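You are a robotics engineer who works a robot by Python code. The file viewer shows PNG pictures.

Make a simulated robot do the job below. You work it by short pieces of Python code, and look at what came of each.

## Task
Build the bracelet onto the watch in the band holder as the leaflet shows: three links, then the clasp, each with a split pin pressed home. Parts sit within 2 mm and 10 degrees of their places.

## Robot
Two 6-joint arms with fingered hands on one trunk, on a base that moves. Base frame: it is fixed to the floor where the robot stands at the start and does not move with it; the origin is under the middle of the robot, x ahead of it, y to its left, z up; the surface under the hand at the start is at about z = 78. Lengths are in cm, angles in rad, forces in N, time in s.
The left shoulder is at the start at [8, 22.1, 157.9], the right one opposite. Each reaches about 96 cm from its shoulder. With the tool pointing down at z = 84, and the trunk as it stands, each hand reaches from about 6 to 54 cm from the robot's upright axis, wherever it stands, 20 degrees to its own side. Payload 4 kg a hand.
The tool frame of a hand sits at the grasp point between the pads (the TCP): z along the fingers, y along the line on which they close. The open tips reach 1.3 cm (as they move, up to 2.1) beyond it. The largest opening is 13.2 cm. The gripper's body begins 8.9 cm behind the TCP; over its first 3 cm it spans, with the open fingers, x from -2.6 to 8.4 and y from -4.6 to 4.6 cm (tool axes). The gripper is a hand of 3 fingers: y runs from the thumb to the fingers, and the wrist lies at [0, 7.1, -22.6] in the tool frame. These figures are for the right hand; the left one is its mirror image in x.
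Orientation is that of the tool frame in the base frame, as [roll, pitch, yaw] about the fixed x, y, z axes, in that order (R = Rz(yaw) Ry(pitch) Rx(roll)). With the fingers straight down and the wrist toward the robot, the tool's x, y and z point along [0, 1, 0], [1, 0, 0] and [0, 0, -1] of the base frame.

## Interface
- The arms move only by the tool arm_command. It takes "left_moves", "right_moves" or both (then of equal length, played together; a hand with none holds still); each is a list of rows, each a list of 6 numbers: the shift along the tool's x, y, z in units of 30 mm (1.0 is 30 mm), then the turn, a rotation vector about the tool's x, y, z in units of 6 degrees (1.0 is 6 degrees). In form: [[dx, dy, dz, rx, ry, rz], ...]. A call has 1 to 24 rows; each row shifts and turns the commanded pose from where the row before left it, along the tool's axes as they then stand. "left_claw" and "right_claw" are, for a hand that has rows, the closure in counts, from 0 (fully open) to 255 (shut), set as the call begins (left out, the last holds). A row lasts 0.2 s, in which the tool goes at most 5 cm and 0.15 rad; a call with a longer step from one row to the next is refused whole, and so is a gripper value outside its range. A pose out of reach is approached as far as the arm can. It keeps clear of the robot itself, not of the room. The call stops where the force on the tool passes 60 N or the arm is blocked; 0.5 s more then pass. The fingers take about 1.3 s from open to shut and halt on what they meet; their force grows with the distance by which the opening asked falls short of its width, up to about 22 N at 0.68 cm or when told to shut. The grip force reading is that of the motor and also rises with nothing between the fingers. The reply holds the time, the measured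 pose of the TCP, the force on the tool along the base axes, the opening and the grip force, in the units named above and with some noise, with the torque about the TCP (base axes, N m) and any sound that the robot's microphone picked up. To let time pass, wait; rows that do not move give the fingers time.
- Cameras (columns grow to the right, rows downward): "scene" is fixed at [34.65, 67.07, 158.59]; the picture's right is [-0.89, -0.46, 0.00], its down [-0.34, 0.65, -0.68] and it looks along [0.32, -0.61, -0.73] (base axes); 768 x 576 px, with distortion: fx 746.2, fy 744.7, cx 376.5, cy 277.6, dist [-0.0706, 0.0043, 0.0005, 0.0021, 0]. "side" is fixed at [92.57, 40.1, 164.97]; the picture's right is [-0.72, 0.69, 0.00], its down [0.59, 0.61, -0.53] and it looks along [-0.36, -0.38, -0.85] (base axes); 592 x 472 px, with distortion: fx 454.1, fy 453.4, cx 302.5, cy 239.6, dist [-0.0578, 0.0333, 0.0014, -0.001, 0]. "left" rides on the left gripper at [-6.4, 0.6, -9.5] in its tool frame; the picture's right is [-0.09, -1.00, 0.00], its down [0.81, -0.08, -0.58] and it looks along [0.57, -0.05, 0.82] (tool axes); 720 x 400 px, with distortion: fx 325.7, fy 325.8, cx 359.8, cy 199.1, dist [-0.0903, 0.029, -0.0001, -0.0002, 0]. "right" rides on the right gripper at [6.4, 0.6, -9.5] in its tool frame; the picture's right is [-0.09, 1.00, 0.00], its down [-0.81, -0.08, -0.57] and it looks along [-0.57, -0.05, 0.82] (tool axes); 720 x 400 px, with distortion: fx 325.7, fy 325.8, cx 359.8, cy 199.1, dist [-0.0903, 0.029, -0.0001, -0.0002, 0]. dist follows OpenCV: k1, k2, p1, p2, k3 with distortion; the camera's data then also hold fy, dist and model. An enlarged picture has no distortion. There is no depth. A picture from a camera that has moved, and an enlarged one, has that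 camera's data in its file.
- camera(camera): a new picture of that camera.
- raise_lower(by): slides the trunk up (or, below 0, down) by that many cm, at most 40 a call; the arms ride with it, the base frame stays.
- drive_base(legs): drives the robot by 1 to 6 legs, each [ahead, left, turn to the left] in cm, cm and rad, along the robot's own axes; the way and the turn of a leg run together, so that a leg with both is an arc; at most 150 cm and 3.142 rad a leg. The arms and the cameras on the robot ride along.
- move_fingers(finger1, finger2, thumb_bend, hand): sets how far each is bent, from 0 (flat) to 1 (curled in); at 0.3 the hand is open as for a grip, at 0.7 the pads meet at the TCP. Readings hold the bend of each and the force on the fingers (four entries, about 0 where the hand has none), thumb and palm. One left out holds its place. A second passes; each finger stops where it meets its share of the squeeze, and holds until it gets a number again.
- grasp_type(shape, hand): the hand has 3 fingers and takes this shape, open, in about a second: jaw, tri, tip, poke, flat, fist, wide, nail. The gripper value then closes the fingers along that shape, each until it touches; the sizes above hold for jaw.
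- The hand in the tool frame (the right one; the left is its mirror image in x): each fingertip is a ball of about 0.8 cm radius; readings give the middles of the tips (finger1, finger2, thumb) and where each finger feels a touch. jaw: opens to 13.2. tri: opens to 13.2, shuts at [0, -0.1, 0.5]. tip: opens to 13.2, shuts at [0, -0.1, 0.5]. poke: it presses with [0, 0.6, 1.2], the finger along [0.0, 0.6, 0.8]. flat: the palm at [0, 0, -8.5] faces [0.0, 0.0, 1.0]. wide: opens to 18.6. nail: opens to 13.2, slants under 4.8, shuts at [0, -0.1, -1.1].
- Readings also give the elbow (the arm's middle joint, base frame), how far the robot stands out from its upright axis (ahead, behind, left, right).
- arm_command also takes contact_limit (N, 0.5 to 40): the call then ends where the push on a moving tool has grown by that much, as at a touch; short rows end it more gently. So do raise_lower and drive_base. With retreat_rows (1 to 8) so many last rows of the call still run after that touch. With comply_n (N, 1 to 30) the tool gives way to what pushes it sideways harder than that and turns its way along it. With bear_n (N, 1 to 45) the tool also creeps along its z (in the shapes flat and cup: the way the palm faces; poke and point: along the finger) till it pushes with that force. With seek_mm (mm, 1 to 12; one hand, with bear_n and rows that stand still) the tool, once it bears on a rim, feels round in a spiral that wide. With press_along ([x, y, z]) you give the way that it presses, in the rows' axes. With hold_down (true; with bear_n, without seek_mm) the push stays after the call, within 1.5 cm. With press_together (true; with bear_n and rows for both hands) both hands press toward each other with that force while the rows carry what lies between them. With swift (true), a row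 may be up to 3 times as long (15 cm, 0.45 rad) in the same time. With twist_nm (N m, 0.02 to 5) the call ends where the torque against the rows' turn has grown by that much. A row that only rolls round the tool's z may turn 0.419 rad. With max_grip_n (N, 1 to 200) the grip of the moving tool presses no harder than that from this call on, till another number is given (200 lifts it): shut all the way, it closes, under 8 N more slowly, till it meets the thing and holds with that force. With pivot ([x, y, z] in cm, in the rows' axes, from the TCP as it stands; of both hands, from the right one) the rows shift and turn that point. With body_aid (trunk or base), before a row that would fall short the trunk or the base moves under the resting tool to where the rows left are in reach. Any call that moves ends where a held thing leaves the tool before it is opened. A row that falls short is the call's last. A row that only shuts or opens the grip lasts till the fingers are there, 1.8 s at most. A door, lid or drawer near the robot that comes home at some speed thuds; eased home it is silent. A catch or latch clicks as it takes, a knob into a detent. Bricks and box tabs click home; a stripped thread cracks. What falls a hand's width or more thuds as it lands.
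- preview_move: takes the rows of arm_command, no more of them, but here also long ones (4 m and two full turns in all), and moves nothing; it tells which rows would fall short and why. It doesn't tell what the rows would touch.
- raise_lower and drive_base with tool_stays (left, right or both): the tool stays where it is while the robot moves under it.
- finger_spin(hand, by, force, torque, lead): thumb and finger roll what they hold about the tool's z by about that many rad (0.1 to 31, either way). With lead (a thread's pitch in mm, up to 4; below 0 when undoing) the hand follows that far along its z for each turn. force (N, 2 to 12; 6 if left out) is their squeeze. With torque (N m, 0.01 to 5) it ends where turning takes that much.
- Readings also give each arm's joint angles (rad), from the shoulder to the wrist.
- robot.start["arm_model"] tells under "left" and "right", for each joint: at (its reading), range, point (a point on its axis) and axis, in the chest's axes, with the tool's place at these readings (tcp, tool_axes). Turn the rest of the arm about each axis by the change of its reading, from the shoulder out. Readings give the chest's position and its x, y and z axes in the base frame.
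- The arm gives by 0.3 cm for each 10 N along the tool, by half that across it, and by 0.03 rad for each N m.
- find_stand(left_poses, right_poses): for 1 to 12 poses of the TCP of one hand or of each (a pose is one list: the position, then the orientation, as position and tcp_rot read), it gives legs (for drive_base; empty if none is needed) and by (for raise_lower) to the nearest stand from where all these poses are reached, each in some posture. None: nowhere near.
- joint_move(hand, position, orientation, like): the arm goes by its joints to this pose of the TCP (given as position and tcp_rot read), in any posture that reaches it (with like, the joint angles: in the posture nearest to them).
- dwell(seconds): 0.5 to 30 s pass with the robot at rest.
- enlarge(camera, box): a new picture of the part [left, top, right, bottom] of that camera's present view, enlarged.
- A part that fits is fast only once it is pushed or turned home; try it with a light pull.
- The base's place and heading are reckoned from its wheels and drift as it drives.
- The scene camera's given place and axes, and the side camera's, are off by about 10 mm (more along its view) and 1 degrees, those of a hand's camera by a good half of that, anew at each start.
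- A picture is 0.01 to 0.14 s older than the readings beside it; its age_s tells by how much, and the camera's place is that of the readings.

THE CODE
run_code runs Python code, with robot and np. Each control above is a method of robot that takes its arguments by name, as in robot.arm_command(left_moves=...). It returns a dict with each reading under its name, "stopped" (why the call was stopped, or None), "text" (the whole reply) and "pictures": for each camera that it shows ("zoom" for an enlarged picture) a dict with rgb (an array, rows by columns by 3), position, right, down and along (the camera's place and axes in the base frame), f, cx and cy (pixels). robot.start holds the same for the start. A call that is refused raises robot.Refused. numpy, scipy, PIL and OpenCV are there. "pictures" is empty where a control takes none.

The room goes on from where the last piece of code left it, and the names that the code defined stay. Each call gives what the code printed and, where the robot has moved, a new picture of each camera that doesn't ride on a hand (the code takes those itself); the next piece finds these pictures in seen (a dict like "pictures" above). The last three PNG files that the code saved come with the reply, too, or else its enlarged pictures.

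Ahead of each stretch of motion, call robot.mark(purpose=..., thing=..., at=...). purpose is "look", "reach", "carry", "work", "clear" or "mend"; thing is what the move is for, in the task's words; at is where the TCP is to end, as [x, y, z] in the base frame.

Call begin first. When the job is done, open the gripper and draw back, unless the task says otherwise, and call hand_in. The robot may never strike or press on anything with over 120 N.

Request:
begin()

```text
The code runs in /workdir/runs/start0.
clock: 0.0
left_position: [72.85, 21.91, 104.76]
left_tcp_rot: [2.644, 0.0, 1.571]
left_ft_force: [1.5, -0.2, 0.2]
left_wrist_torque: [0.04, 0.01, 0.0]
left_width: 13.18
left_grip_force: 0.1
left_shape: jaw
left_bend: [0.3, 0.3, 0.3]
left_finger forces: [0.1, 0.0, 0.0, 0.0, 0.1, 0.0]
left_fingertips: [[-1.22, 7.4, 0.51], [1.19, 7.42, 0.48], [-0.01, -7.54, 0.45]]
left_joint angles: [0.0, 0.639, 0.0, 0.99, 0.0, -1.826, 0.0]
left_elbow: [33.53, 22.12, 129.91]
right_position: [63.44, -27.27, 100.34]
right_tcp_rot: [-3.14, 0.0, 1.57]
right_ft_force: [0.8, -0.5, -0.3]
right_wrist_torque: [-0.02, 0.0, 0.0]
right_width: 13.17
right_grip_force: 0.1
right_shape: jaw
right_bend: [0.3, 0.3, 0.3]
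right_finger forces: [0.0, 0.1, 0.0, 0.1, 0.1, 0.1]
right_fingertips: [[1.18, 7.39, 0.51], [-1.15, 7.42, 0.53], [0.02, -7.45, 0.45]]
right_joint angles: [0.082, 0.815, 0.0, 0.517, -0.058, -2.026, -0.089]
right_elbow: [37.77, -24.57, 135.09]
trunk travel left (down, up): [-83.1, 0.9]
robot x, y, heading: [-0.02, 0.41, -0.001]
stands out: [80.7, 29.0, 29.2, 31.4]
chest position: [0.68, 0.02, 157.86]
chest axes: [[1.0, 0.0, -0.0038], [0.0, 1.0, 0.0002], [0.0038, -0.0002, 1.0]]
at 0 s; pictures: scene, side
```

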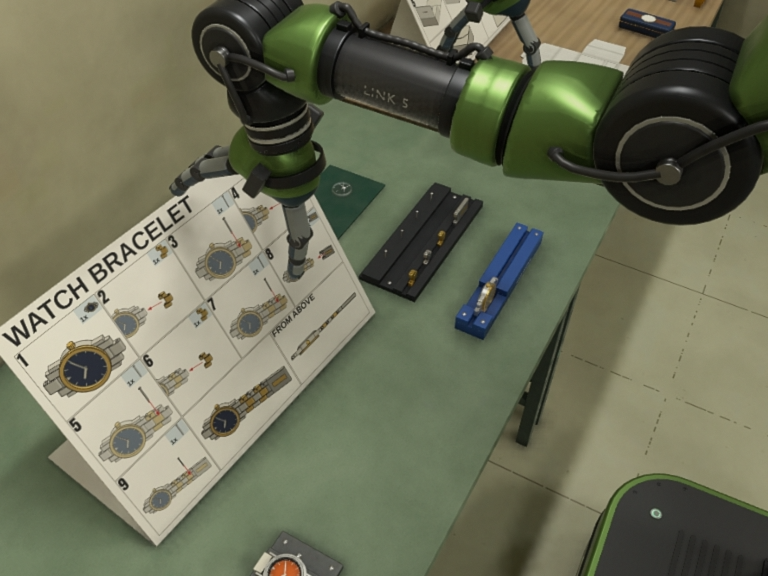

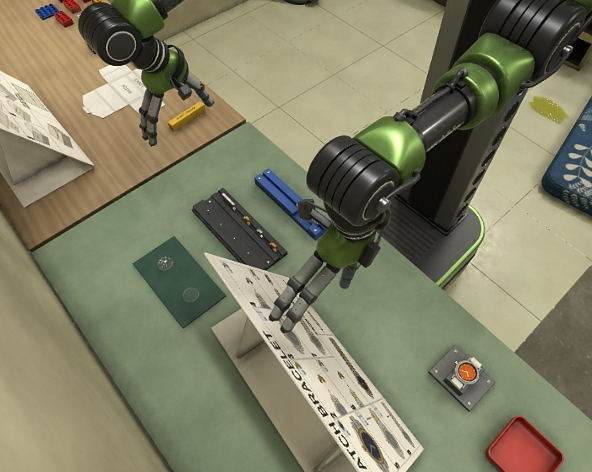

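```python
from PIL import Image
import cv2, json
def save(p,name):
    Image.fromarray(np.asarray(p['rgb']).astype(np.uint8)).save(name)
def show(cam,box,name):
    r=robot.enlarge(camera=cam,box=box)
    p=r['pictures']['zoom']; save(p,name); return p
z1=show('scene',[0,160,390,560],'z1.png')
z2=show('scene',[340,160,560,350],'z2.png')
print(z1['rgb'].shape,z2['rgb'].shape, {k:v for k,v in z2.items() if k!='rgb'})
r=robot.camera(camera='left'); L0=r['pictures']['left']; save(L0,'l.png')
print(robot.start.keys()); print(robot.start['arm_model'])
```

```text
(576, 768, 3) (576, 768, 3) {'position': array([ 34.65,  67.07, 158.59]), 'right': array([-0.8861, -0.4634,  0.    ]), 'down': array([-0.3382,  0.6467, -0.6836]), 'along': array([ 0.3168, -0.6058, -0.7298]), 'f': 2246.7, 'cx': 161.5, 'cy': 356.7, 'age_s': 0.122}
dict_keys(['stopped', 'text', 'clock', 'left_position', 'left_tcp_rot', 'left_ft_force', 'left_wrist_torque', 'left_width', 'left_grip_force', 'left_shape', 'left_bend', 'left_finger forces', 'left_fingertips', 'left_joint angles', 'left_elbow', 'right_position', 'right_tcp_rot', 'right_ft_force', 'right_wrist_torque', 'right_width', 'right_grip_force', 'right_shape', 'right_bend', 'right_finger forces', 'right_fingertips', 'right_joint angles', 'right_elbow', 'trunk travel left (down, up)', 'robot x, y, heading', 'stands out', 'chest position', 'chest axes', 'pictures', 'arm_model'])
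{'left': {'at': [0.0, 0.63949, 0.0, 0.98978, 0.0, -1.82474, -0.00017], 'range': [[-1.8675, 1.8675], [-1.15192, 2.16421], [0.0, 0.0], [0.03491, 2.56563], [-2.86234, 2.86234], [-2.00713, 2.00713], [-3.00197, 3.00197]], 'point': [[7.37, 22.11, 10.4], [7.41, 22.11, 0.04], [14.15, 22.11, -8.96], [32.93, 22.1, -27.69], [44.09, 22.1, -30.8], [67.3, 22.1, -29.35], [65.97, 22.1, -36.22]], 'axis': [[-0.0038, 0.0002, 1.0], [0.0, -1.0, 0.0002], [0.0, 0.0, 0.0], [0.0, -1.0, 0.0002], [-0.9981, 0.0, -0.0622], [0.0, -1.0, 0.0001], [0.1905, 0.0001, 0.9817]], 'slides': [False, False, False, False, False, False, False], 'tcp': [72.06, 22.1, -52.51], 'tool_axes': [[0.0001, 1.0, -0.0001], [0.8745, -0.0001, 0.485], [0.485, -0.0002, -0.8745]]}, 'right': {'at': [0.08186, 0.81577, 0.0, 0.51662, -0.05847, -2.02598, -0.08849], 'range': [[-1.8675, 1.8675], [-1.15192, 2.16421], [0.0, 0.0], [0.03491, 2.56563], [-2.86234, 2.86234], [-2.00713, 2.00713], [-3.00197, 3.00197]], 'point': [[7.37, -22.06, 10.41], [7.41, -22.06, 0.05], [15.6, -22.73, -7.63], [37.3, -24.51, -22.78], [47.03, -25.3, -29.01], [69.58, -27.15, -34.41], [65.11, -27.15, -39.8]], 'axis': [[0.0038, -0.0002, -1.0], [-0.0817, -0.9967, -0.0001], [0.0, 0.0, 0.0], [-0.0817, -0.9967, -0.0001], [0.9694, -0.0795, -0.2324], [-0.0681, -0.9961, 0.0566], [-0.6381, -0.0002, -0.77]], 'slides': [False, False, False, False, False, False, False], 'tcp': [62.64, -27.16, -57.02], 'tool_axes': [[0.0, 1.0, -0.0002], [1.0, 0.0, 0.0062], [0.0062, -0.0002, -1.0]]}}
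at 0 s; pictures: z1.png, z2.png, l.png
```

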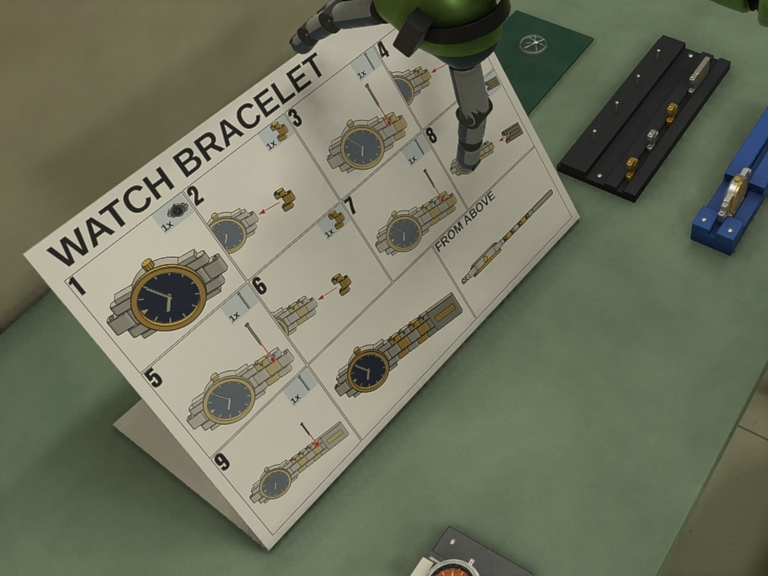

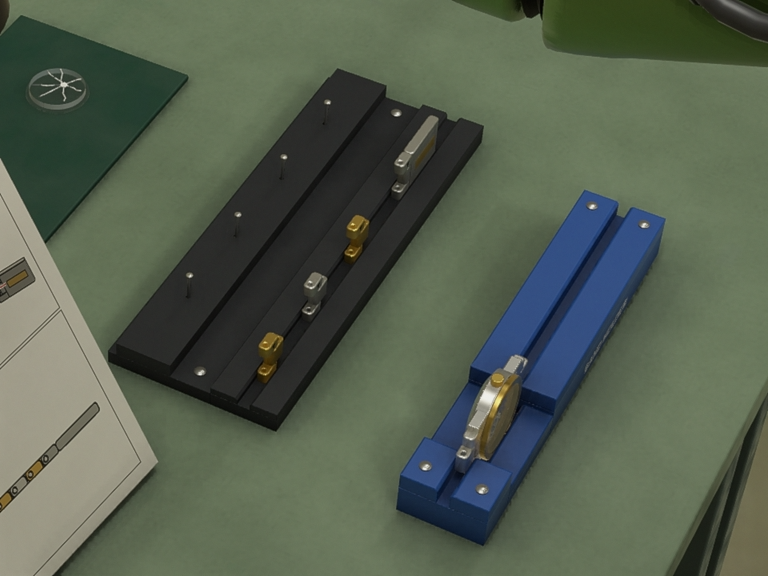

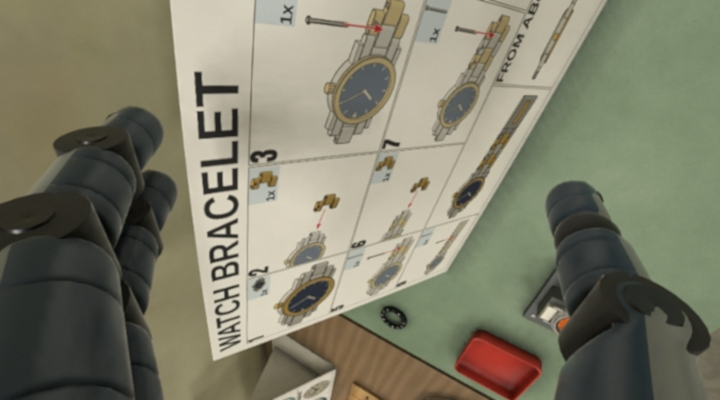

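```python
a=show('scene',[30,260,190,380],'z1.png')
b=show('scene',[170,180,360,322],'z2.png')
c=show('scene',[180,290,370,445],'z3.png')
```

```text
at 0 s; pictures: z1.png, z2.png, z3.png
```

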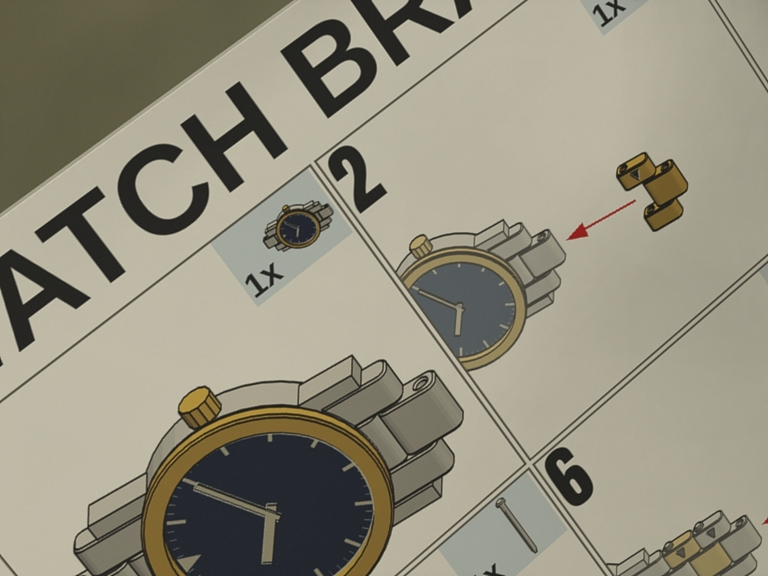

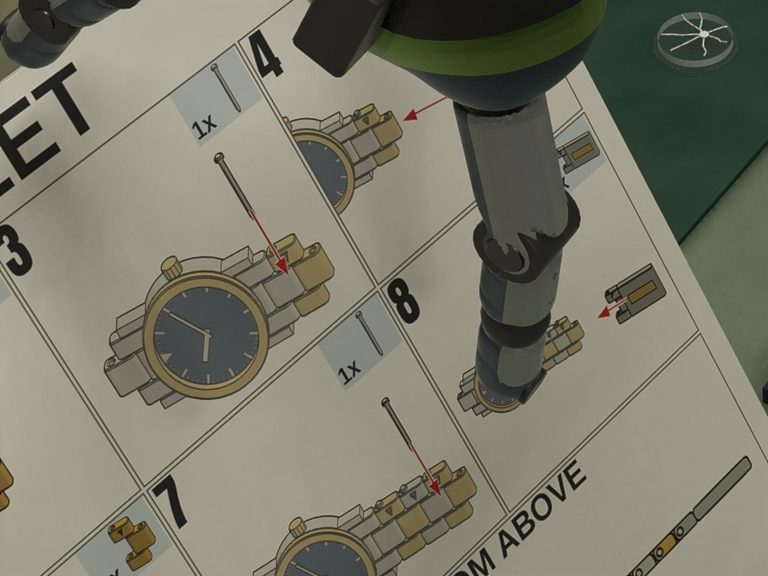

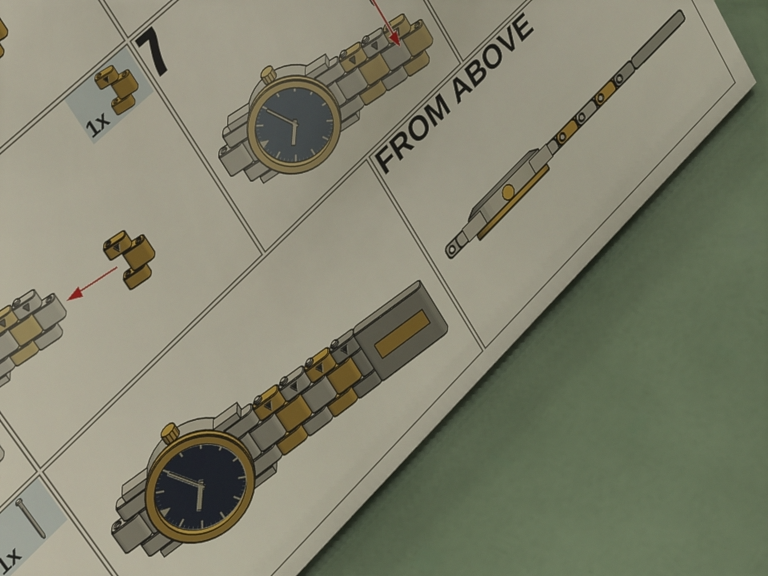

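```python
a=show('scene',[360,220,470,305],'z1.png')
b=show('scene',[400,180,500,255],'z2.png')
c=show('scene',[440,255,550,340],'z3.png')
```

```text
at 0 s; pictures: z1.png, z2.png, z3.png
```

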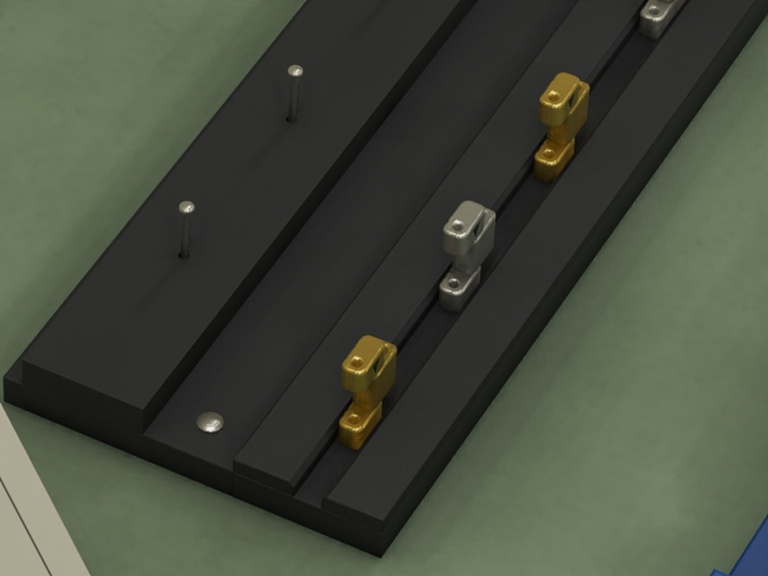

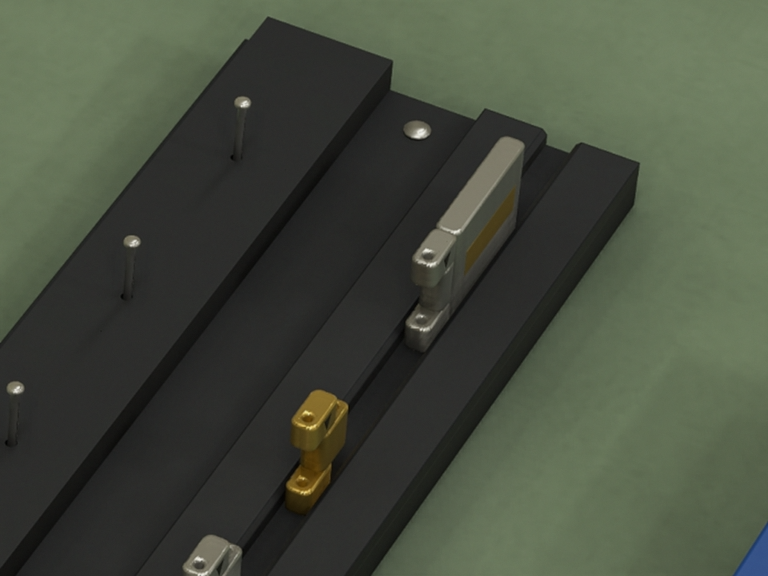

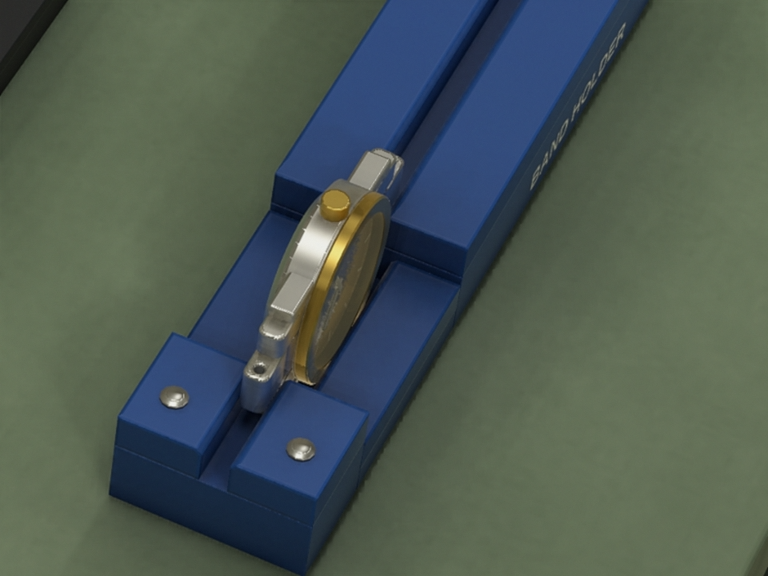

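```python
a=show('side',[180,160,340,280],'z1.png')
r=robot.camera(camera='right'); R0=r['pictures']['right']; save(R0,'r.png')
c=show('left',[250,0,600,260],'z3.png')
```

```text
at 0 s; pictures: z1.png, r.png, z3.png
```

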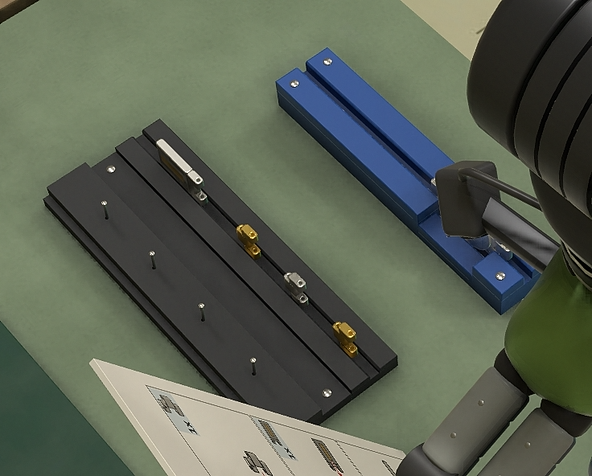

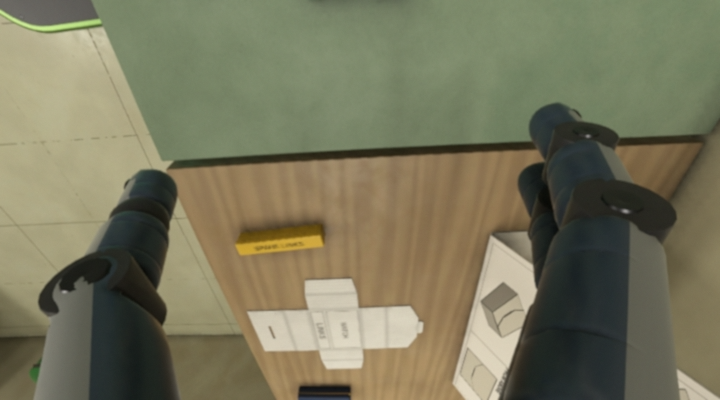

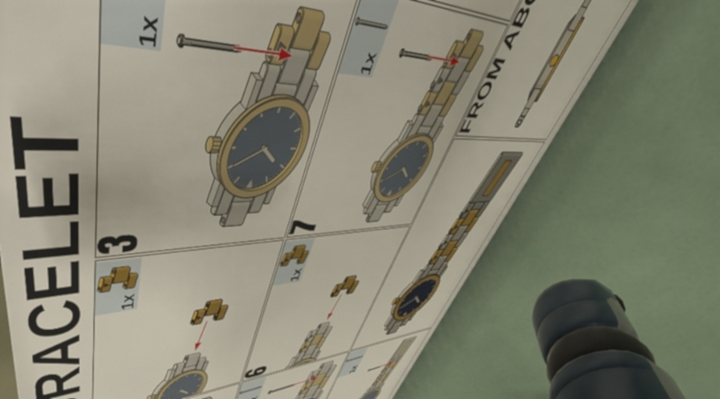

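```python
S_a=show('side',[190,175,290,255],'z1.png')
S_b=show('side',[240,160,340,240],'z2.png')
S_c=show('scene',[365,175,493,305],'z3.png')
for p in (S_a,S_b,S_c): print(p['rgb'].shape,{k:v for k,v in p.items() if k!='rgb'})
print({k:v for k,v in R0.items() if k!='rgb'})
print({k:v for k,v in robot.start['pictures']['scene'].items() if k!='rgb'})
```

```text
(476, 592, 3) {'position': array([ 92.57,  40.1 , 164.97]), 'right': array([-0.7216,  0.6923,  0.    ]), 'down': array([ 0.5886,  0.6135, -0.5264]), 'along': array([-0.3644, -0.3798, -0.8503]), 'f': 2677.2, 'cx': 665.7, 'cy': 384.2, 'age_s': 0.121}
(476, 592, 3) {'position': array([ 92.57,  40.1 , 164.97]), 'right': array([-0.7216,  0.6923,  0.    ]), 'down': array([ 0.5886,  0.6135, -0.5264]), 'along': array([-0.3644, -0.3798, -0.8503]), 'f': 2681.7, 'cx': 369.9, 'cy': 473.0, 'age_s': 0.121}
(576, 768, 3) {'position': array([ 34.65,  67.07, 158.59]), 'right': array([-0.8861, -0.4634,  0.    ]), 'down': array([-0.3382,  0.6467, -0.6836]), 'along': array([ 0.3168, -0.6058, -0.7298]), 'f': 3291.8, 'cx': 152.0, 'cy': 454.5, 'age_s': 0.122}
{'position': array([ 63.94, -20.71, 109.89]), 'right': array([ 0.9957, -0.0924, -0.0012]), 'down': array([-0.075 , -0.815 ,  0.5745]), 'along': array([-0.054 , -0.572 , -0.8184]), 'f': 325.7, 'cx': 359.8, 'cy': 199.1, 'fy': 325.8, 'dist': array([-0.0903,  0.029 , -0.0001, -0.0002,  0.    ]), 'model': 'radial', 'age_s': 0.02}
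{'position': array([ 34.65,  67.07, 158.59]), 'right': array([-0.8861, -0.4634,  0.    ]), 'down': array([-0.3382,  0.6467, -0.6836]), 'along': array([ 0.3168, -0.6058, -0.7298]), 'f': 746.2, 'cx': 376.5, 'cy': 277.6, 'fy': 744.7, 'dist': array([-0.0706,  0.0043,  0.0005,  0.0021,  0.    ]), 'model': 'radial', 'age_s': 0.122}
at 0 s; pictures: z1.png, z2.png, z3.png
```

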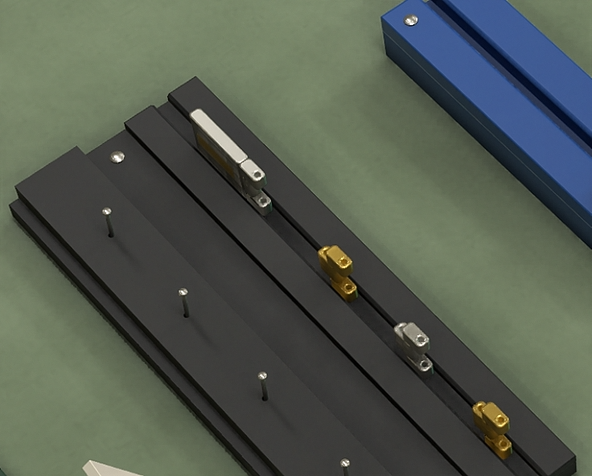

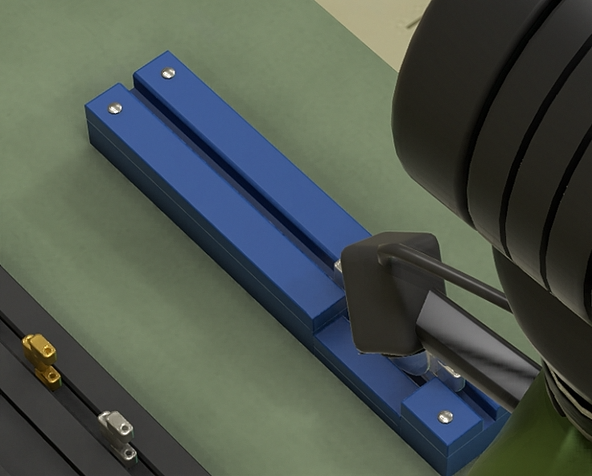

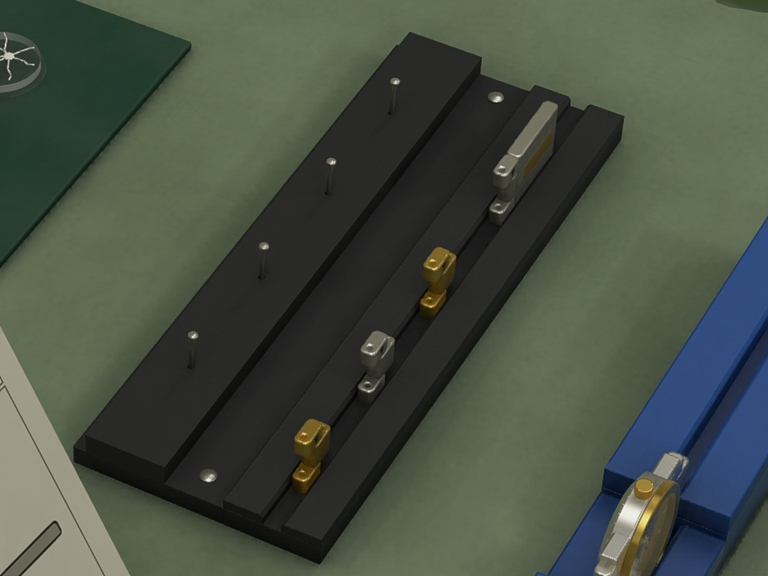

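```python
from scipy.spatial.transform import Rotation as Rot
from scipy.optimize import least_squares
np.set_printoptions(precision=3,suppress=True,linewidth=150)
def ray(p,u,v):
    x=(u-p['cx'])/p['f']; y=(v-p['cy'])/p.get('fy',p['f'])
    if p.get('dist') is not None:
        K=np.array([[p['f'],0,p['cx']],[0,p.get('fy',p['f']),p['cy']],[0,0,1]])
        q=cv2.undistortPoints(np.array([[[u,v]]],float),K,np.array(p['dist'],float))[0,0]; x,y=q
    d=x*np.array(p['right'])+y*np.array(p['down'])+np.array(p['along'])
    return np.array(p['position'],float),d/np.linalg.norm(d)
def tri(*rs):
    A=np.zeros((3,3));b=np.zeros(3)
    for o,d in rs:
        M=np.eye(3)-np.outer(d,d);A+=M;b+=M@o
    X=np.linalg.solve(A,b)
    return X,[np.linalg.norm(np.cross(X-o,d)) for o,d in rs]
def onz(r,z):
    o,d=r; return o+d*(z-o[2])/d[2]
def proj(p,X):
    X=np.array(X,float)-np.array(p['position']); x=X@np.array(p['right']);y=X@np.array(p['down']);z=X@np.array(p['along'])
    x/=z;y/=z
    if p.get('dist') is not None:
        k1,k2,p1,p2,k3=p['dist'];r2=x*x+y*y;s=1+k1*r2+k2*r2*r2
        x,y=x*s+2*p1*x*y+p2*(r2+2*x*x),y*s+p1*(r2+2*y*y)+2*p2*x*y
    return np.array([p['cx']+p['f']*x,p['cy']+p.get('fy',p['f'])*y])
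pts={'pin4':((395,82),(107,211.5)),'pin3':((331,161.5),(183,292.5)),'pin2':((264,246.5),(262.5,376.5)),'pin1':((193,336),(345,463.5)),
'pin4b':((391,113),(111,236)),'pin3b':((328,193),(186,316)),'pin2b':((262,278),(265,399)),
'screw':((495.5,97.5),(118,157.5)),'clasp_h':((502,169),(258,175)),'L3h':((433,263),(343,263)),'L2h':((371,347),(421.5,340)),'L1h':((306,437),(501,420)),
'clasp_hb':((497,208),(265,201)),'L3hb':((429,303),(349,288)),'L2hb':((368,387),(426,364)),'L1hb':((303,475),(505,443))}
for k,(a,b) in pts.items():
    print(k,*tri(ray(S_c,*a),ray(S_a,*b)))
for k,(a,b) in {'h_far_a':((592.5,206),(115,108.5)),'h_far_b':((644.5,225),(168.5,73.5)),'h_near_a':((426,466),(446,417)),'corner':((585,190),(86,105)),'corner_b':((665,219),(168,51)),'step':((471,367),(313,319))}.items():
    print(k,*tri(ray(z2,*a),ray(S_b,*b)))
```

```text
pin4 [ 67.812 -15.415  83.768] [np.float64(0.5108587599443897), np.float64(0.5108587599443927)]
pin3 [ 68.015 -10.657  83.727] [np.float64(0.5094712802788322), np.float64(0.5094712802788195)]
pin2 [68.195 -5.897 83.647] [np.float64(0.5220770834509604), np.float64(0.52207708345098)]
pin1 [68.38  -1.127 83.579] [np.float64(0.5455519730193055), np.float64(0.5455519730193129)]
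pin4b [ 67.915 -15.485  82.232] [np.float64(0.5007072627080019), np.float64(0.5007072627080081)]
pin3b [ 68.105 -10.751  82.161] [np.float64(0.5088305250599471), np.float64(0.5088305250599476)]
pin2b [68.267 -5.98  82.091] [np.float64(0.5219378253394531), np.float64(0.5219378253394528)]
screw [ 65.253 -18.702  81.558] [np.float64(0.4922326111944414), np.float64(0.4922326111944547)]
clasp_h [ 62.691 -12.898  83.772] [np.float64(0.4579622059714974), np.float64(0.45796220597147397)]
L3h [62.914 -7.742 83.612] [np.float64(0.46474738438120994), np.float64(0.46474738438123153)]
L2h [63.052 -3.2   83.637] [np.float64(0.4685145556089618), np.float64(0.4685145556089698)]
L1h [63.203  1.25  83.519] [np.float64(0.49382995205840224), np.float64(0.4938299520584092)]
clasp_hb [ 62.671 -12.831  82.083] [np.float64(0.5036676944947829), np.float64(0.5036676944947843)]
L3hb [62.876 -7.692 81.881] [np.float64(0.5219571742262982), np.float64(0.5219571742262843)]
L2hb [63.01  -3.18  81.885] [np.float64(0.5277978068366855), np.float64(0.5277978068366921)]
L1hb [63.174  1.324 81.888] [np.float64(0.5394300265637734), np.float64(0.5394300265637857)]
h_far_a [ 53.296 -15.114  82.98 ] [np.float64(0.43293736741544747), np.float64(0.43293736741544925)]
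h_far_b [ 50.58  -15.034  82.94 ] [np.float64(0.4213182807062476), np.float64(0.42131828070624766)]
h_near_a [53.995  4.058 82.814] [np.float64(0.4710870567070249), np.float64(0.4710870567070101)]
corner [ 54.021 -16.004  83.019] [np.float64(0.43535885274201924), np.float64(0.43535885274201885)]
corner_b [ 49.83  -15.91   82.943] [np.float64(0.424294225495415), np.float64(0.4242942254954081)]
step [54.514 -2.468 82.795] [np.float64(0.4793225191742488), np.float64(0.4793225191742688)]
at 0 s; pictures: none, as the robot has not moved
```

```python
AM=robot.start['arm_model']
def fk(side,q):
    m=AM[side];R=np.eye(3);t=np.zeros(3);pts=[]
    for i in range(7):
        a=np.array(m['axis'][i]);p=np.array(m['point'][i]);pts.append(R@p+t)
        if np.linalg.norm(a)<.5: continue
        Ri=Rot.from_rotvec(a/np.linalg.norm(a)*(q[i]-m['at'][i])).as_matrix()
        t=R@(p-Ri@p)+t;R=R@Ri
    return R@np.array(m['tcp'])+t,R@np.array(m['tool_axes']).T,pts
def ik(side,P,R,chest,q0=None,n=12):
    m=AM[side];idx=[0,1,3,4,5,6];lo=np.array([m['range'][i][0] for i in idx]);hi=np.array([m['range'][i][1] for i in idx])
    rng=np.random.default_rng(0);out=[]
    for k in range(n):
        x0=np.clip(np.array(m['at'])[idx],lo+.01,hi-.01) if k==0 else rng.uniform(lo,hi)
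        def f(x):
            q=np.zeros(7);q[idx]=x;p,r,_=fk(side,q)
            return np.r_[p+chest-P,20*Rot.from_matrix(r@R.T).as_rotvec()]
        s=least_squares(f,x0,bounds=(lo,hi),max_nfev=60)
        if s.cost<1e-2 and not any(np.abs(s.x-o).max()<.05 for o in out): out.append(s.x)
    return out
def Rdown(yaw): return Rot.from_euler('xyz',[np.pi,0,yaw]).as_matrix()
targets=[[68.4,-1,84],[67.8,-15.5,84],[63.2,1,83],[62.7,-14,83],[52.4,-3,84],[52.2,-9,84]]
for name,side,yaw,ch in [('A','right',np.pi/2-.035,[15,0,152]),('B','right',-np.pi/2-.035,[.68,0,143]),('C','left',np.pi/2-.035,[18,-18,152])]:
    print(name)
    for T in targets: print(T,ik(side,np.array(T),Rdown(yaw),np.array(ch),n=6))
print(robot.find_stand(right_poses=[T+[np.pi,0,np.pi/2-.035] for T in targets])['text'])
print(robot.find_stand(right_poses=[T+[np.pi,0,-np.pi/2-.035] for T in targets])['text'])
print(robot.find_stand(left_poses=[T+[np.pi,0,np.pi/2-.035] for T in targets])['text'])
sc=robot.start['pictures']['scene'];sd=robot.start['pictures']['side']
print('table edge',onz(ray(sc,618,210),80),onz(ray(sc,425,576),80))
print('leaflet corner',tri(ray(sc,375,315),ray(sd,300,290)) , onz(ray(sc,375,315),80), onz(ray(sc,158,545),80))
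print('leaflet top',tri(ray(sc,0,342),ray(sd,365,470)))
print('base',onz(ray(sc,620,490),25),onz(ray(sd,470,280),25))
```

```text
A
[68.4, -1, 84] []
[67.8, -15.5, 84] [array([-0.12 ,  0.51 ,  0.727,  0.107, -1.931,  0.157])]
[63.2, 1, 83] [array([-0.446,  0.547,  0.631,  0.313, -1.81 ,  0.456])]
[62.7, -14, 83] [array([-0.164,  0.33 ,  0.982,  0.141, -2.   ,  0.212])]
[52.4, -3, 84] []
[52.2, -9, 84] []
B
[68.4, -1, 84] [array([-0.382,  0.575,  0.893,  2.789,  0.849,  0.566])]
[67.8, -15.5, 84] [array([-0.129,  0.42 ,  1.144, -0.136, -0.882, -2.929])]
[63.2, 1, 83] [array([-0.453,  0.436,  1.092, -0.383, -0.93 , -2.518]), array([-0.453,  0.436,  1.092,  2.758,  0.93 ,  0.624])]
[62.7, -14, 83] [array([-0.173,  0.274,  1.331, -0.166, -0.929, -2.88 ])]
[52.4, -3, 84] [array([-0.48 ,  0.097,  1.593, -0.363, -1.092, -2.558]), array([-0.48 ,  0.097,  1.594,  2.779,  1.092,  0.583])]
[52.2, -9, 84] [array([-0.346,  0.028,  1.675, -0.276, -1.062, -2.706]), array([-0.347,  0.028,  1.676,  2.862,  1.062,  0.438])]
C
[68.4, -1, 84] [array([-0.107,  0.402,  0.902,  0.051, -2.005,  0.076])]
[67.8, -15.5, 84] [array([-0.383,  0.533,  0.688,  0.234, -1.884,  0.343])]
[63.2, 1, 83] []
[62.7, -14, 83] [array([-0.394,  0.33 ,  0.982,  0.249, -1.971,  0.377])]
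[52.4, -3, 84] []
[52.2, -9, 84] []
legs: [[45.0, 7.5, 0.0]]
by: 0.0
legs: [[7.5, 0.0, 0.0]]
by: -30.0
legs: [[37.5, 7.5, 0.0], [0.0, 0.0, -0.524]]
by: -10.0
table edge [ 41.624 -29.014  80.   ] [44.164 37.865 80.   ]
leaflet corner (array([65.142, 10.518, 81.903]), [np.float64(0.8053393856839334), np.float64(0.8053393856839335)]) [65.669  8.201 80.   ] [71.373 48.48  80.   ]
leaflet top (array([ 84.639,  43.89 , 104.732]), [np.float64(2.200720256532974), np.float64(2.2007202565329753)])
base [ 24.131 -15.366  25.   ] [ 2.094 29.617 25.   ]
at 0 s; pictures: scene, side
```

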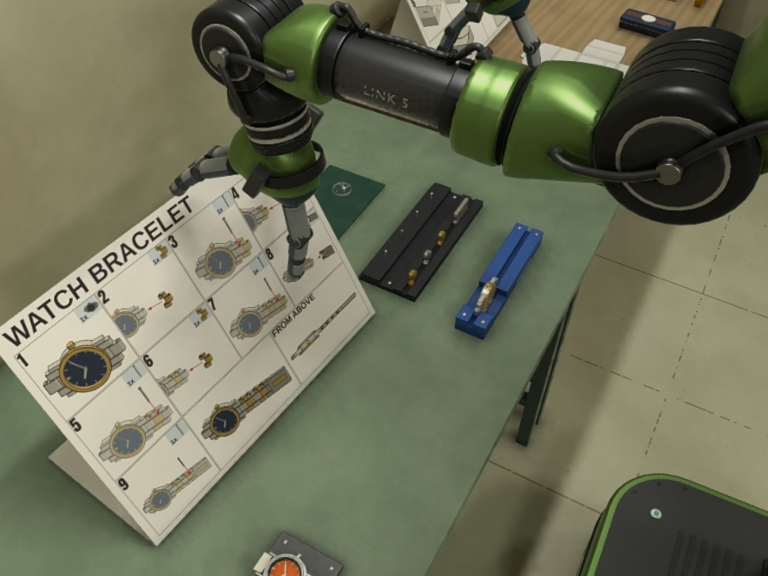

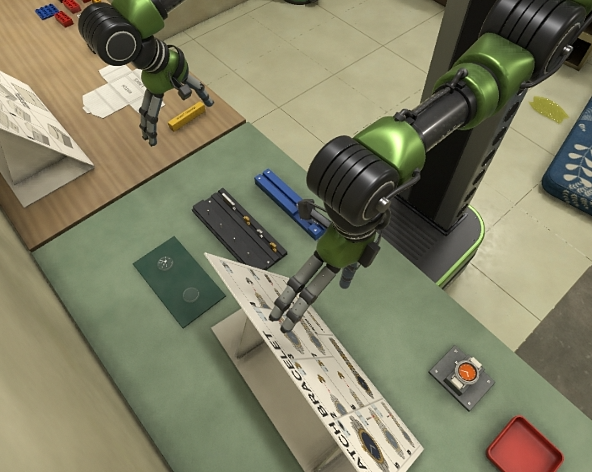

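```python
def pose(r,side='right'):
    return np.array(r[side+'_position'],float),Rot.from_euler('xyz',r[side+'_tcp_rot']).as_matrix()
def rows_path(P,R,way):
    """way: list of (P,R) successive commanded poses -> rows"""
    rows=[]
    for P1,R1 in way:
        d=R.T@(np.array(P1)-P)/3.0
        w=Rot.from_matrix(R.T@R1).as_rotvec()/np.radians(6)
        rows.append([float(v) for v in np.r_[d,w]]);P=np.array(P1);R=R1
    return rows
def line(P,R,P1,R1,n,ease=True):
    w=Rot.from_matrix(R1@R.T).as_rotvec();out=[]
    for i in range(1,n+1):
        s=i/n
        if ease: s=0.5*s+0.5*(3*s*s-2*s**3)
        out.append((P+(np.array(P1)-P)*s,Rot.from_rotvec(w*s).as_matrix()@R))
    return out
st=robot.start
PL,RL=pose(st,'left');PR,RR=pose(st)
def segdist(o,d,a,b):
    return min(np.linalg.norm(np.cross(a+(b-a)*s-o,d)) for s in np.linspace(0,1,15))
for Pp,dp,dy in [([50,52,110],0,0.6),([45,50,108],0.1,0.65),([40,52,108],0.1,.75),([50,45,112],.15,.5)]:
    Rp=Rot.from_euler('z',dy).as_matrix()@Rot.from_euler('y',-dp).as_matrix()@RL
    s=ik('left',np.array(Pp),Rp,np.array([.68,0,157.86]),n=2)
    print(Pp,s)
    if s:
        q=np.zeros(7);q[[0,1,3,4,5,6]]=s[0];p,r,pt=fk('left',q);ch=np.array([.68,0,142.86])
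        chain=[pt[1]+ch,pt[3]+ch,pt[5]+ch,p+ch]
        for T in [[52,0,82],[52,-10,82],[68,0,82],[63,-15,82]]:
            o=np.array(sc['position']);d=np.array(T)-o;d/=np.linalg.norm(d)
            print('  ',T,[round(segdist(o,d,chain[i],chain[i+1]),1) for i in range(3)])
for ch in (146,143,140):
    print(ch,[ik('right',np.array(T),Rdown(-np.pi/2-.035),np.array([.68,0,ch]),n=4) for T in ([68.4,-1,82],[67.8,-15.5,82],[67.8,-15.5,88])])
```

```text
[50, 52, 110] []
[45, 50, 108] []
[40, 52, 108] []
[50, 45, 112] []
146 [[array([-0.382,  0.657,  0.596, -0.442, -0.65 , -2.453]), array([-0.382,  0.656,  0.597,  2.7  ,  0.65 ,  0.688])], [array([-0.129,  0.455,  0.941, -0.16 , -0.715, -2.894])], [array([-0.129,  0.417,  1.179, -0.132, -0.912, -2.934])]]
143 [[array([-0.382,  0.597,  0.795, -0.378, -0.778, -2.538]), array([-0.382,  0.597,  0.795,  2.764,  0.778,  0.603])], [], [array([-0.129,  0.414,  1.271, -0.124, -1.001, -2.948])]]
140 [[array([-0.381,  0.568,  0.935, -0.342, -0.882, -2.591]), array([-0.381,  0.567,  0.936,  2.8  ,  0.882,  0.55 ])], [array([-0.129,  0.417,  1.179, -0.132, -0.912, -2.934])], [array([-0.129,  0.418,  1.352, -0.118, -1.085, -2.96 ])]]
at 0 s; pictures: none, as the robot has not moved
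```

```python
for q in ([.75,.25,0,1.8,0,-1.8,0],[.7,.1,0,1.95,0,-1.8,0],[.9,.1,0,1.95,0,-1.8,0],[-.75,.1,0,1.95,0,-1.8,0],[.6,.64,0,1.3,0,-1.83,0],[1.0,.3,0,1.7,0,-1.83,0]):
    p,r,pt=fk('left',q);ch=np.array([.68,0,142.86])
    chain=[pt[1]+ch,pt[3]+ch,pt[5]+ch,p+ch]
    print(q,'tcp after',p+ch,'z',r[:,2],'elbow',chain[1],'wrist',chain[2])
    for T in [[52,0,82],[52,-10,82],[68,0,82],[63,-15,82]]:
        o=np.array(sc['position']);d=np.array(T)-o;d/=np.linalg.norm(d)
        print('  ',T,[float(round(segdist(o,d,chain[i],chain[i+1]),1)) for i in range(3)])
print('watch stand',onz(ray(sd,462,375),81),'red tray',onz(ray(sd,525,450),81))
print('leaflet top corners',tri(ray(sc,232,172),ray(sd,205,253)))
```

```text
[0.75, 0.25, 0, 1.8, 0, -1.8, 0] tcp after [ 51.595  62.487 101.162] z [ 0.596  0.554 -0.581] elbow [ 17.697  30.923 107.542] wrist [ 41.136  52.805 120.027]
   [52, 0, 82] [27.9, 14.1, 14.7]
   [52, -10, 82] [28.1, 16.7, 17.3]
   [68, 0, 82] [35.9, 15.8, 15.8]
   [63, -15, 82] [33.0, 18.7, 18.7]
[0.7, 0.1, 0, 1.95, 0, -1.8, 0] tcp after [49.409 56.769 99.617] z [ 0.623  0.523 -0.581] elbow [ 13.976  26.937 105.991] wrist [ 38.478  47.618 118.481]
   [52, 0, 82] [31.7, 12.3, 12.3]
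   [52, -10, 82] [31.3, 15.0, 15.0]
   [68, 0, 82] [39.8, 15.3, 15.3]
   [63, -15, 82] [36.2, 17.3, 17.3]
[0.9, 0.1, 0, 1.95, 0, -1.8, 0] tcp after [41.701 64.254 99.587] z [ 0.507  0.636 -0.581] elbow [ 12.9    27.983 105.987] wrist [ 32.805  53.128 118.458]
   [52, 0, 82] [32.5, 18.0, 18.0]
   [52, -10, 82] [32.1, 20.2, 20.2]
   [68, 0, 82] [40.3, 21.2, 21.2]
   [63, -15, 82] [36.7, 22.7, 22.7]
[-0.75, 0.1, 0, 1.95, 0, -1.8, 0] tcp after [ 47.63  -14.578  99.625] z [ 0.597 -0.554 -0.581] elbow [ 13.724  16.979 105.992] wrist [ 37.162  -4.897 118.486]
   [52, 0, 82] [33.0, 26.4, 22.9]
   [52, -10, 82] [32.2, 22.4, 16.0]
   [68, 0, 82] [42.2, 34.5, 29.0]
   [63, -15, 82] [37.7, 25.9, 17.3]
[0.6, 0.64, 0, 1.3, 0, -1.83, 0] tcp after [ 66.111  61.697 103.401] z [ 0.599  0.408 -0.689] elbow [ 29.184  36.459 115.163] wrist [ 56.605  55.244 124.066]
   [52, 0, 82] [15.3, 9.2, 21.1]
   [52, -10, 82] [16.5, 12.0, 23.1]
   [68, 0, 82] [22.4, 10.8, 17.3]
   [63, -15, 82] [21.1, 14.2, 21.8]
[1.0, 0.3, 0, 1.7, 0, -1.83, 0] tcp after [40.683 72.609 99.115] z [ 0.415  0.642 -0.645] elbow [ 16.165  34.468 108.226] wrist [ 33.779  61.967 119.069]
   [52, 0, 82] [29.2, 22.3, 23.1]
   [52, -10, 82] [29.2, 24.3, 25.1]
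   [68, 0, 82] [36.5, 24.8, 24.8]
   [63, -15, 82] [33.7, 26.6, 26.8]
watch stand [55.683 44.362 81.   ] red tray [58.406 59.696 81.   ]
leaflet top corners (array([ 81.037,   9.669, 104.948]), [np.float64(4.4573419786006285), np.float64(4.457341978600639)])
at 0 s; pictures: none, as the robot has not moved
```

```python
q0=np.array(st['left_joint angles']);q1=np.array([.85,.1,0,1.95,0,-1.8,0])
p0,r0,_=fk('left',q0)
wayL=[]
for i in range(1,25):
    s=i/24;s=.5*s+.5*(3*s*s-2*s**3)
    p,r,_=fk('left',q0+(q1-q0)*s);wayL.append((p-p0+PL,r@r0.T@RL))
rowsL=rows_path(PL,RL,wayL)
YAW=-np.pi/2-0.037
RW=Rdown(YAW)
wayR=[]
tot=(YAW+2*np.pi)-1.57
for i in range(1,25):
    s=i/24;s=.75*s+.25*(3*s*s-2*s**3)
    wayR.append((PR+(np.array([59,-13,108])-PR)*s,Rdown(1.57+tot*s)))
rowsR=rows_path(PR,RR,wayR)
print(np.abs(rowsL).max(0),np.abs(rowsR).max(0))
print(robot.preview_move(left_moves=rowsL,right_moves=rowsR)['text'])
```

```text
[0.895 0.058 0.303 0.222 0.288 0.325] [0.203 0.23  0.12  0.015 0.001 1.389]
right hand would fall short: row 1, 3, 5 (row 1: joint 5 at its end (1 is at the shoulder); short by 0.4 cm and 0.052 rad; another posture of the arm reaches the last pose; with body_aid the robot looks for a place from which the rows are in reach)
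left fingertips at the last pose, as now bent (base frame): [[47.8, 65.3, 119.8], [46.0, 66.9, 119.8], [41.1, 59.5, 107.8]]
right fingertips at the last pose, as now bent (base frame): [[51.2, -13.8, 107.7], [51.3, -11.4, 107.7], [66.2, -13.2, 107.8]]
at 0 s; pictures: scene, side
```

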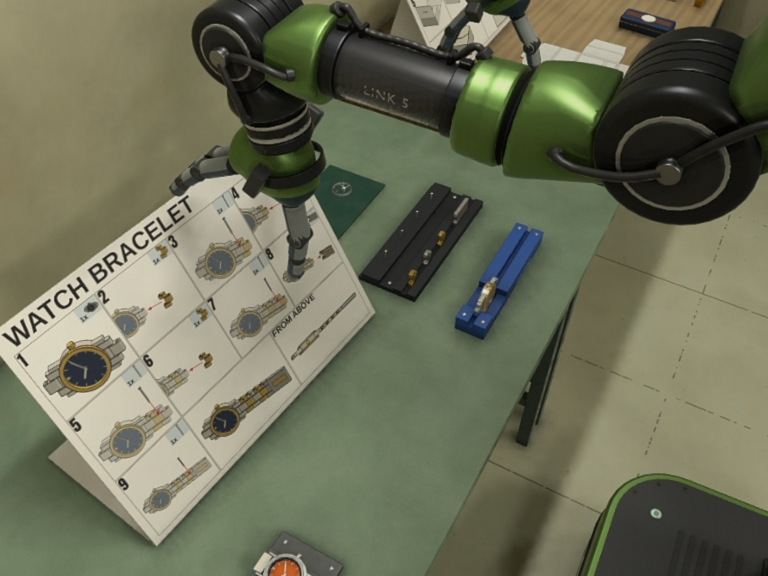

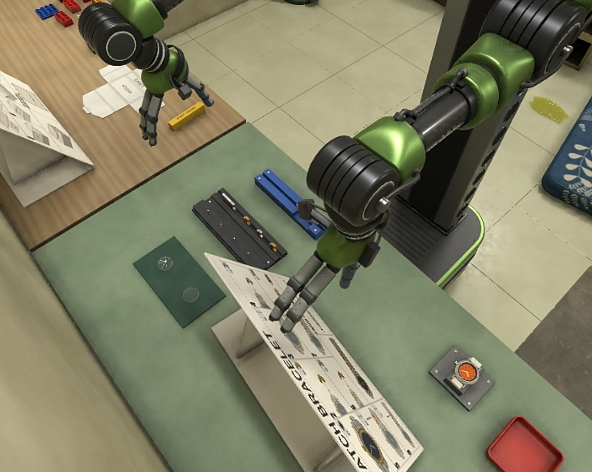

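```python
wayR=[]
for i in range(1,25):
    t=i/24;s=.75*t+.25*(3*t*t-2*t**3)
    a=0.16*min(1,i/2.5)*max(0,min(1,(20-i)/12))
    wayR.append((PR+(np.array([59,-13,108])-PR)*s,Rot.from_euler('y',-a).as_matrix()@Rdown(1.57+tot*s)))
rowsR=rows_path(PR,RR,wayR)
print(np.linalg.norm(np.array(rowsR)[:,3:],axis=1).max()*np.radians(6))
pv=robot.preview_move(left_moves=rowsL,right_moves=rowsR)['text'];print(pv)
if 'fall short' not in pv or 'no row' in pv:
    robot.mark(purpose='reach',thing='first link (gold)',at=[59,-13,93])
    r=robot.grasp_type(shape='tip',hand='right');print(r['right_fingertips'],r['right_bend'],r['right_width'])
    r=robot.arm_command(left_moves=rowsL,right_moves=rowsR);print(r['text'])
    rA=robot.camera(camera='right');save(rA['pictures']['right'],'r.png')
```

```text
0.14606155643311025
right hand would fall short: row 1, 2, 3, 5 (row 1: joint 5 at its end (1 is at the shoulder); short by 0.6 cm and 0.105 rad; another posture of the arm reaches the last pose; with body_aid the robot looks for a place from which the rows are in reach)
left fingertips at the last pose, as now bent (base frame): [[47.8, 65.3, 119.8], [46.0, 66.9, 119.8], [41.1, 59.5, 107.8]]
right fingertips at the last pose, as now bent (base frame): [[51.2, -13.8, 107.7], [51.3, -11.4, 107.7], [66.2, -13.2, 107.8]]
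at 0 s; pictures: scene, side
```

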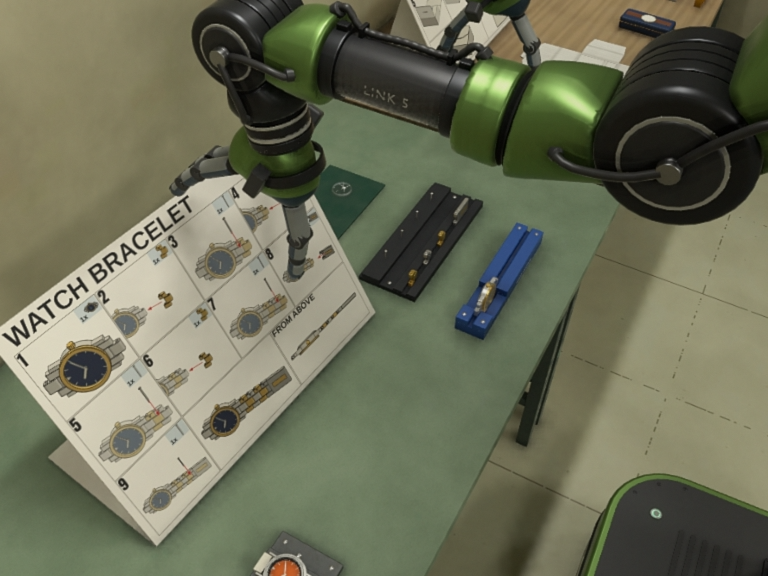

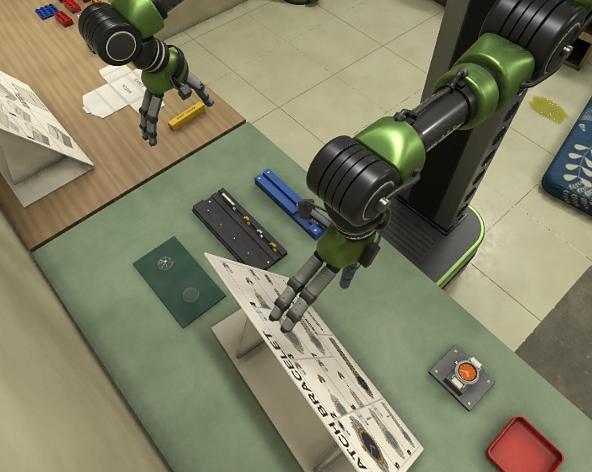

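```python
chest=np.array(st['chest position'])
sol=ik('right',np.array([59,-13,108]),RW,chest,n=10);print(sol)
qa=np.array(st['right_joint angles']);qb=np.zeros(7);qb[[0,1,3,4,5,6]]=[s for s in sol if s[5]<-2][0]
pa,ra,_=fk('right',qa);pb,rb,_=fk('right',qb)
wayR=[]
for i in range(1,25):
    t=i/24;s=.8*t+.2*(3*t*t-2*t**3)
    p,r,_=fk('right',qa+(qb-qa)*s)
    wayR.append((p+(1-s)*(PR-pa)+s*(np.array([59,-13,108])-pb),r))
    if i%3==0: print(wayR[-1][0],r[:,2])
wayR[-1]=(np.array([59,-13,108.]),RW)
rowsR=rows_path(PR,RR,wayR)
print(np.linalg.norm(np.array(rowsR)[:,3:],axis=1).max()*np.radians(6),np.linalg.norm(np.array(rowsR)[:,:3],axis=1).max()*3)
print(robot.preview_move(left_moves=rowsL,right_moves=rowsR)['text'])
```

```text
[array([-0.209,  0.205,  1.723, -0.165, -1.253, -2.899])]
[ 65.614 -23.198  99.966] [ 0.12   0.176 -0.977]
[ 66.649 -18.796 100.426] [ 0.165  0.357 -0.919]
[ 66.152 -14.803 101.435] [ 0.121  0.498 -0.859]
[ 64.375 -11.955 102.555] [ 0.014  0.553 -0.833]
[ 62.11  -10.64  103.553] [-0.095  0.503 -0.859]
[ 60.236 -10.738 104.577] [-0.145  0.364 -0.92 ]
[ 59.222 -11.728 105.988] [-0.108  0.181 -0.978]
[ 59. -13. 108.] [ 0. -0. -1.]
0.15273017671377515 1.5589082576822209
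every row is in reach
left fingertips at the last pose, as now bent (base frame): [[47.8, 65.3, 119.8], [46.0, 66.9, 119.8], [41.1, 59.5, 107.8]]
right fingertips at the last pose, as now bent (base frame): [[51.2, -13.8, 107.7], [51.3, -11.4, 107.7], [66.2, -13.2, 107.8]]
at 0 s; pictures: scene, side
```

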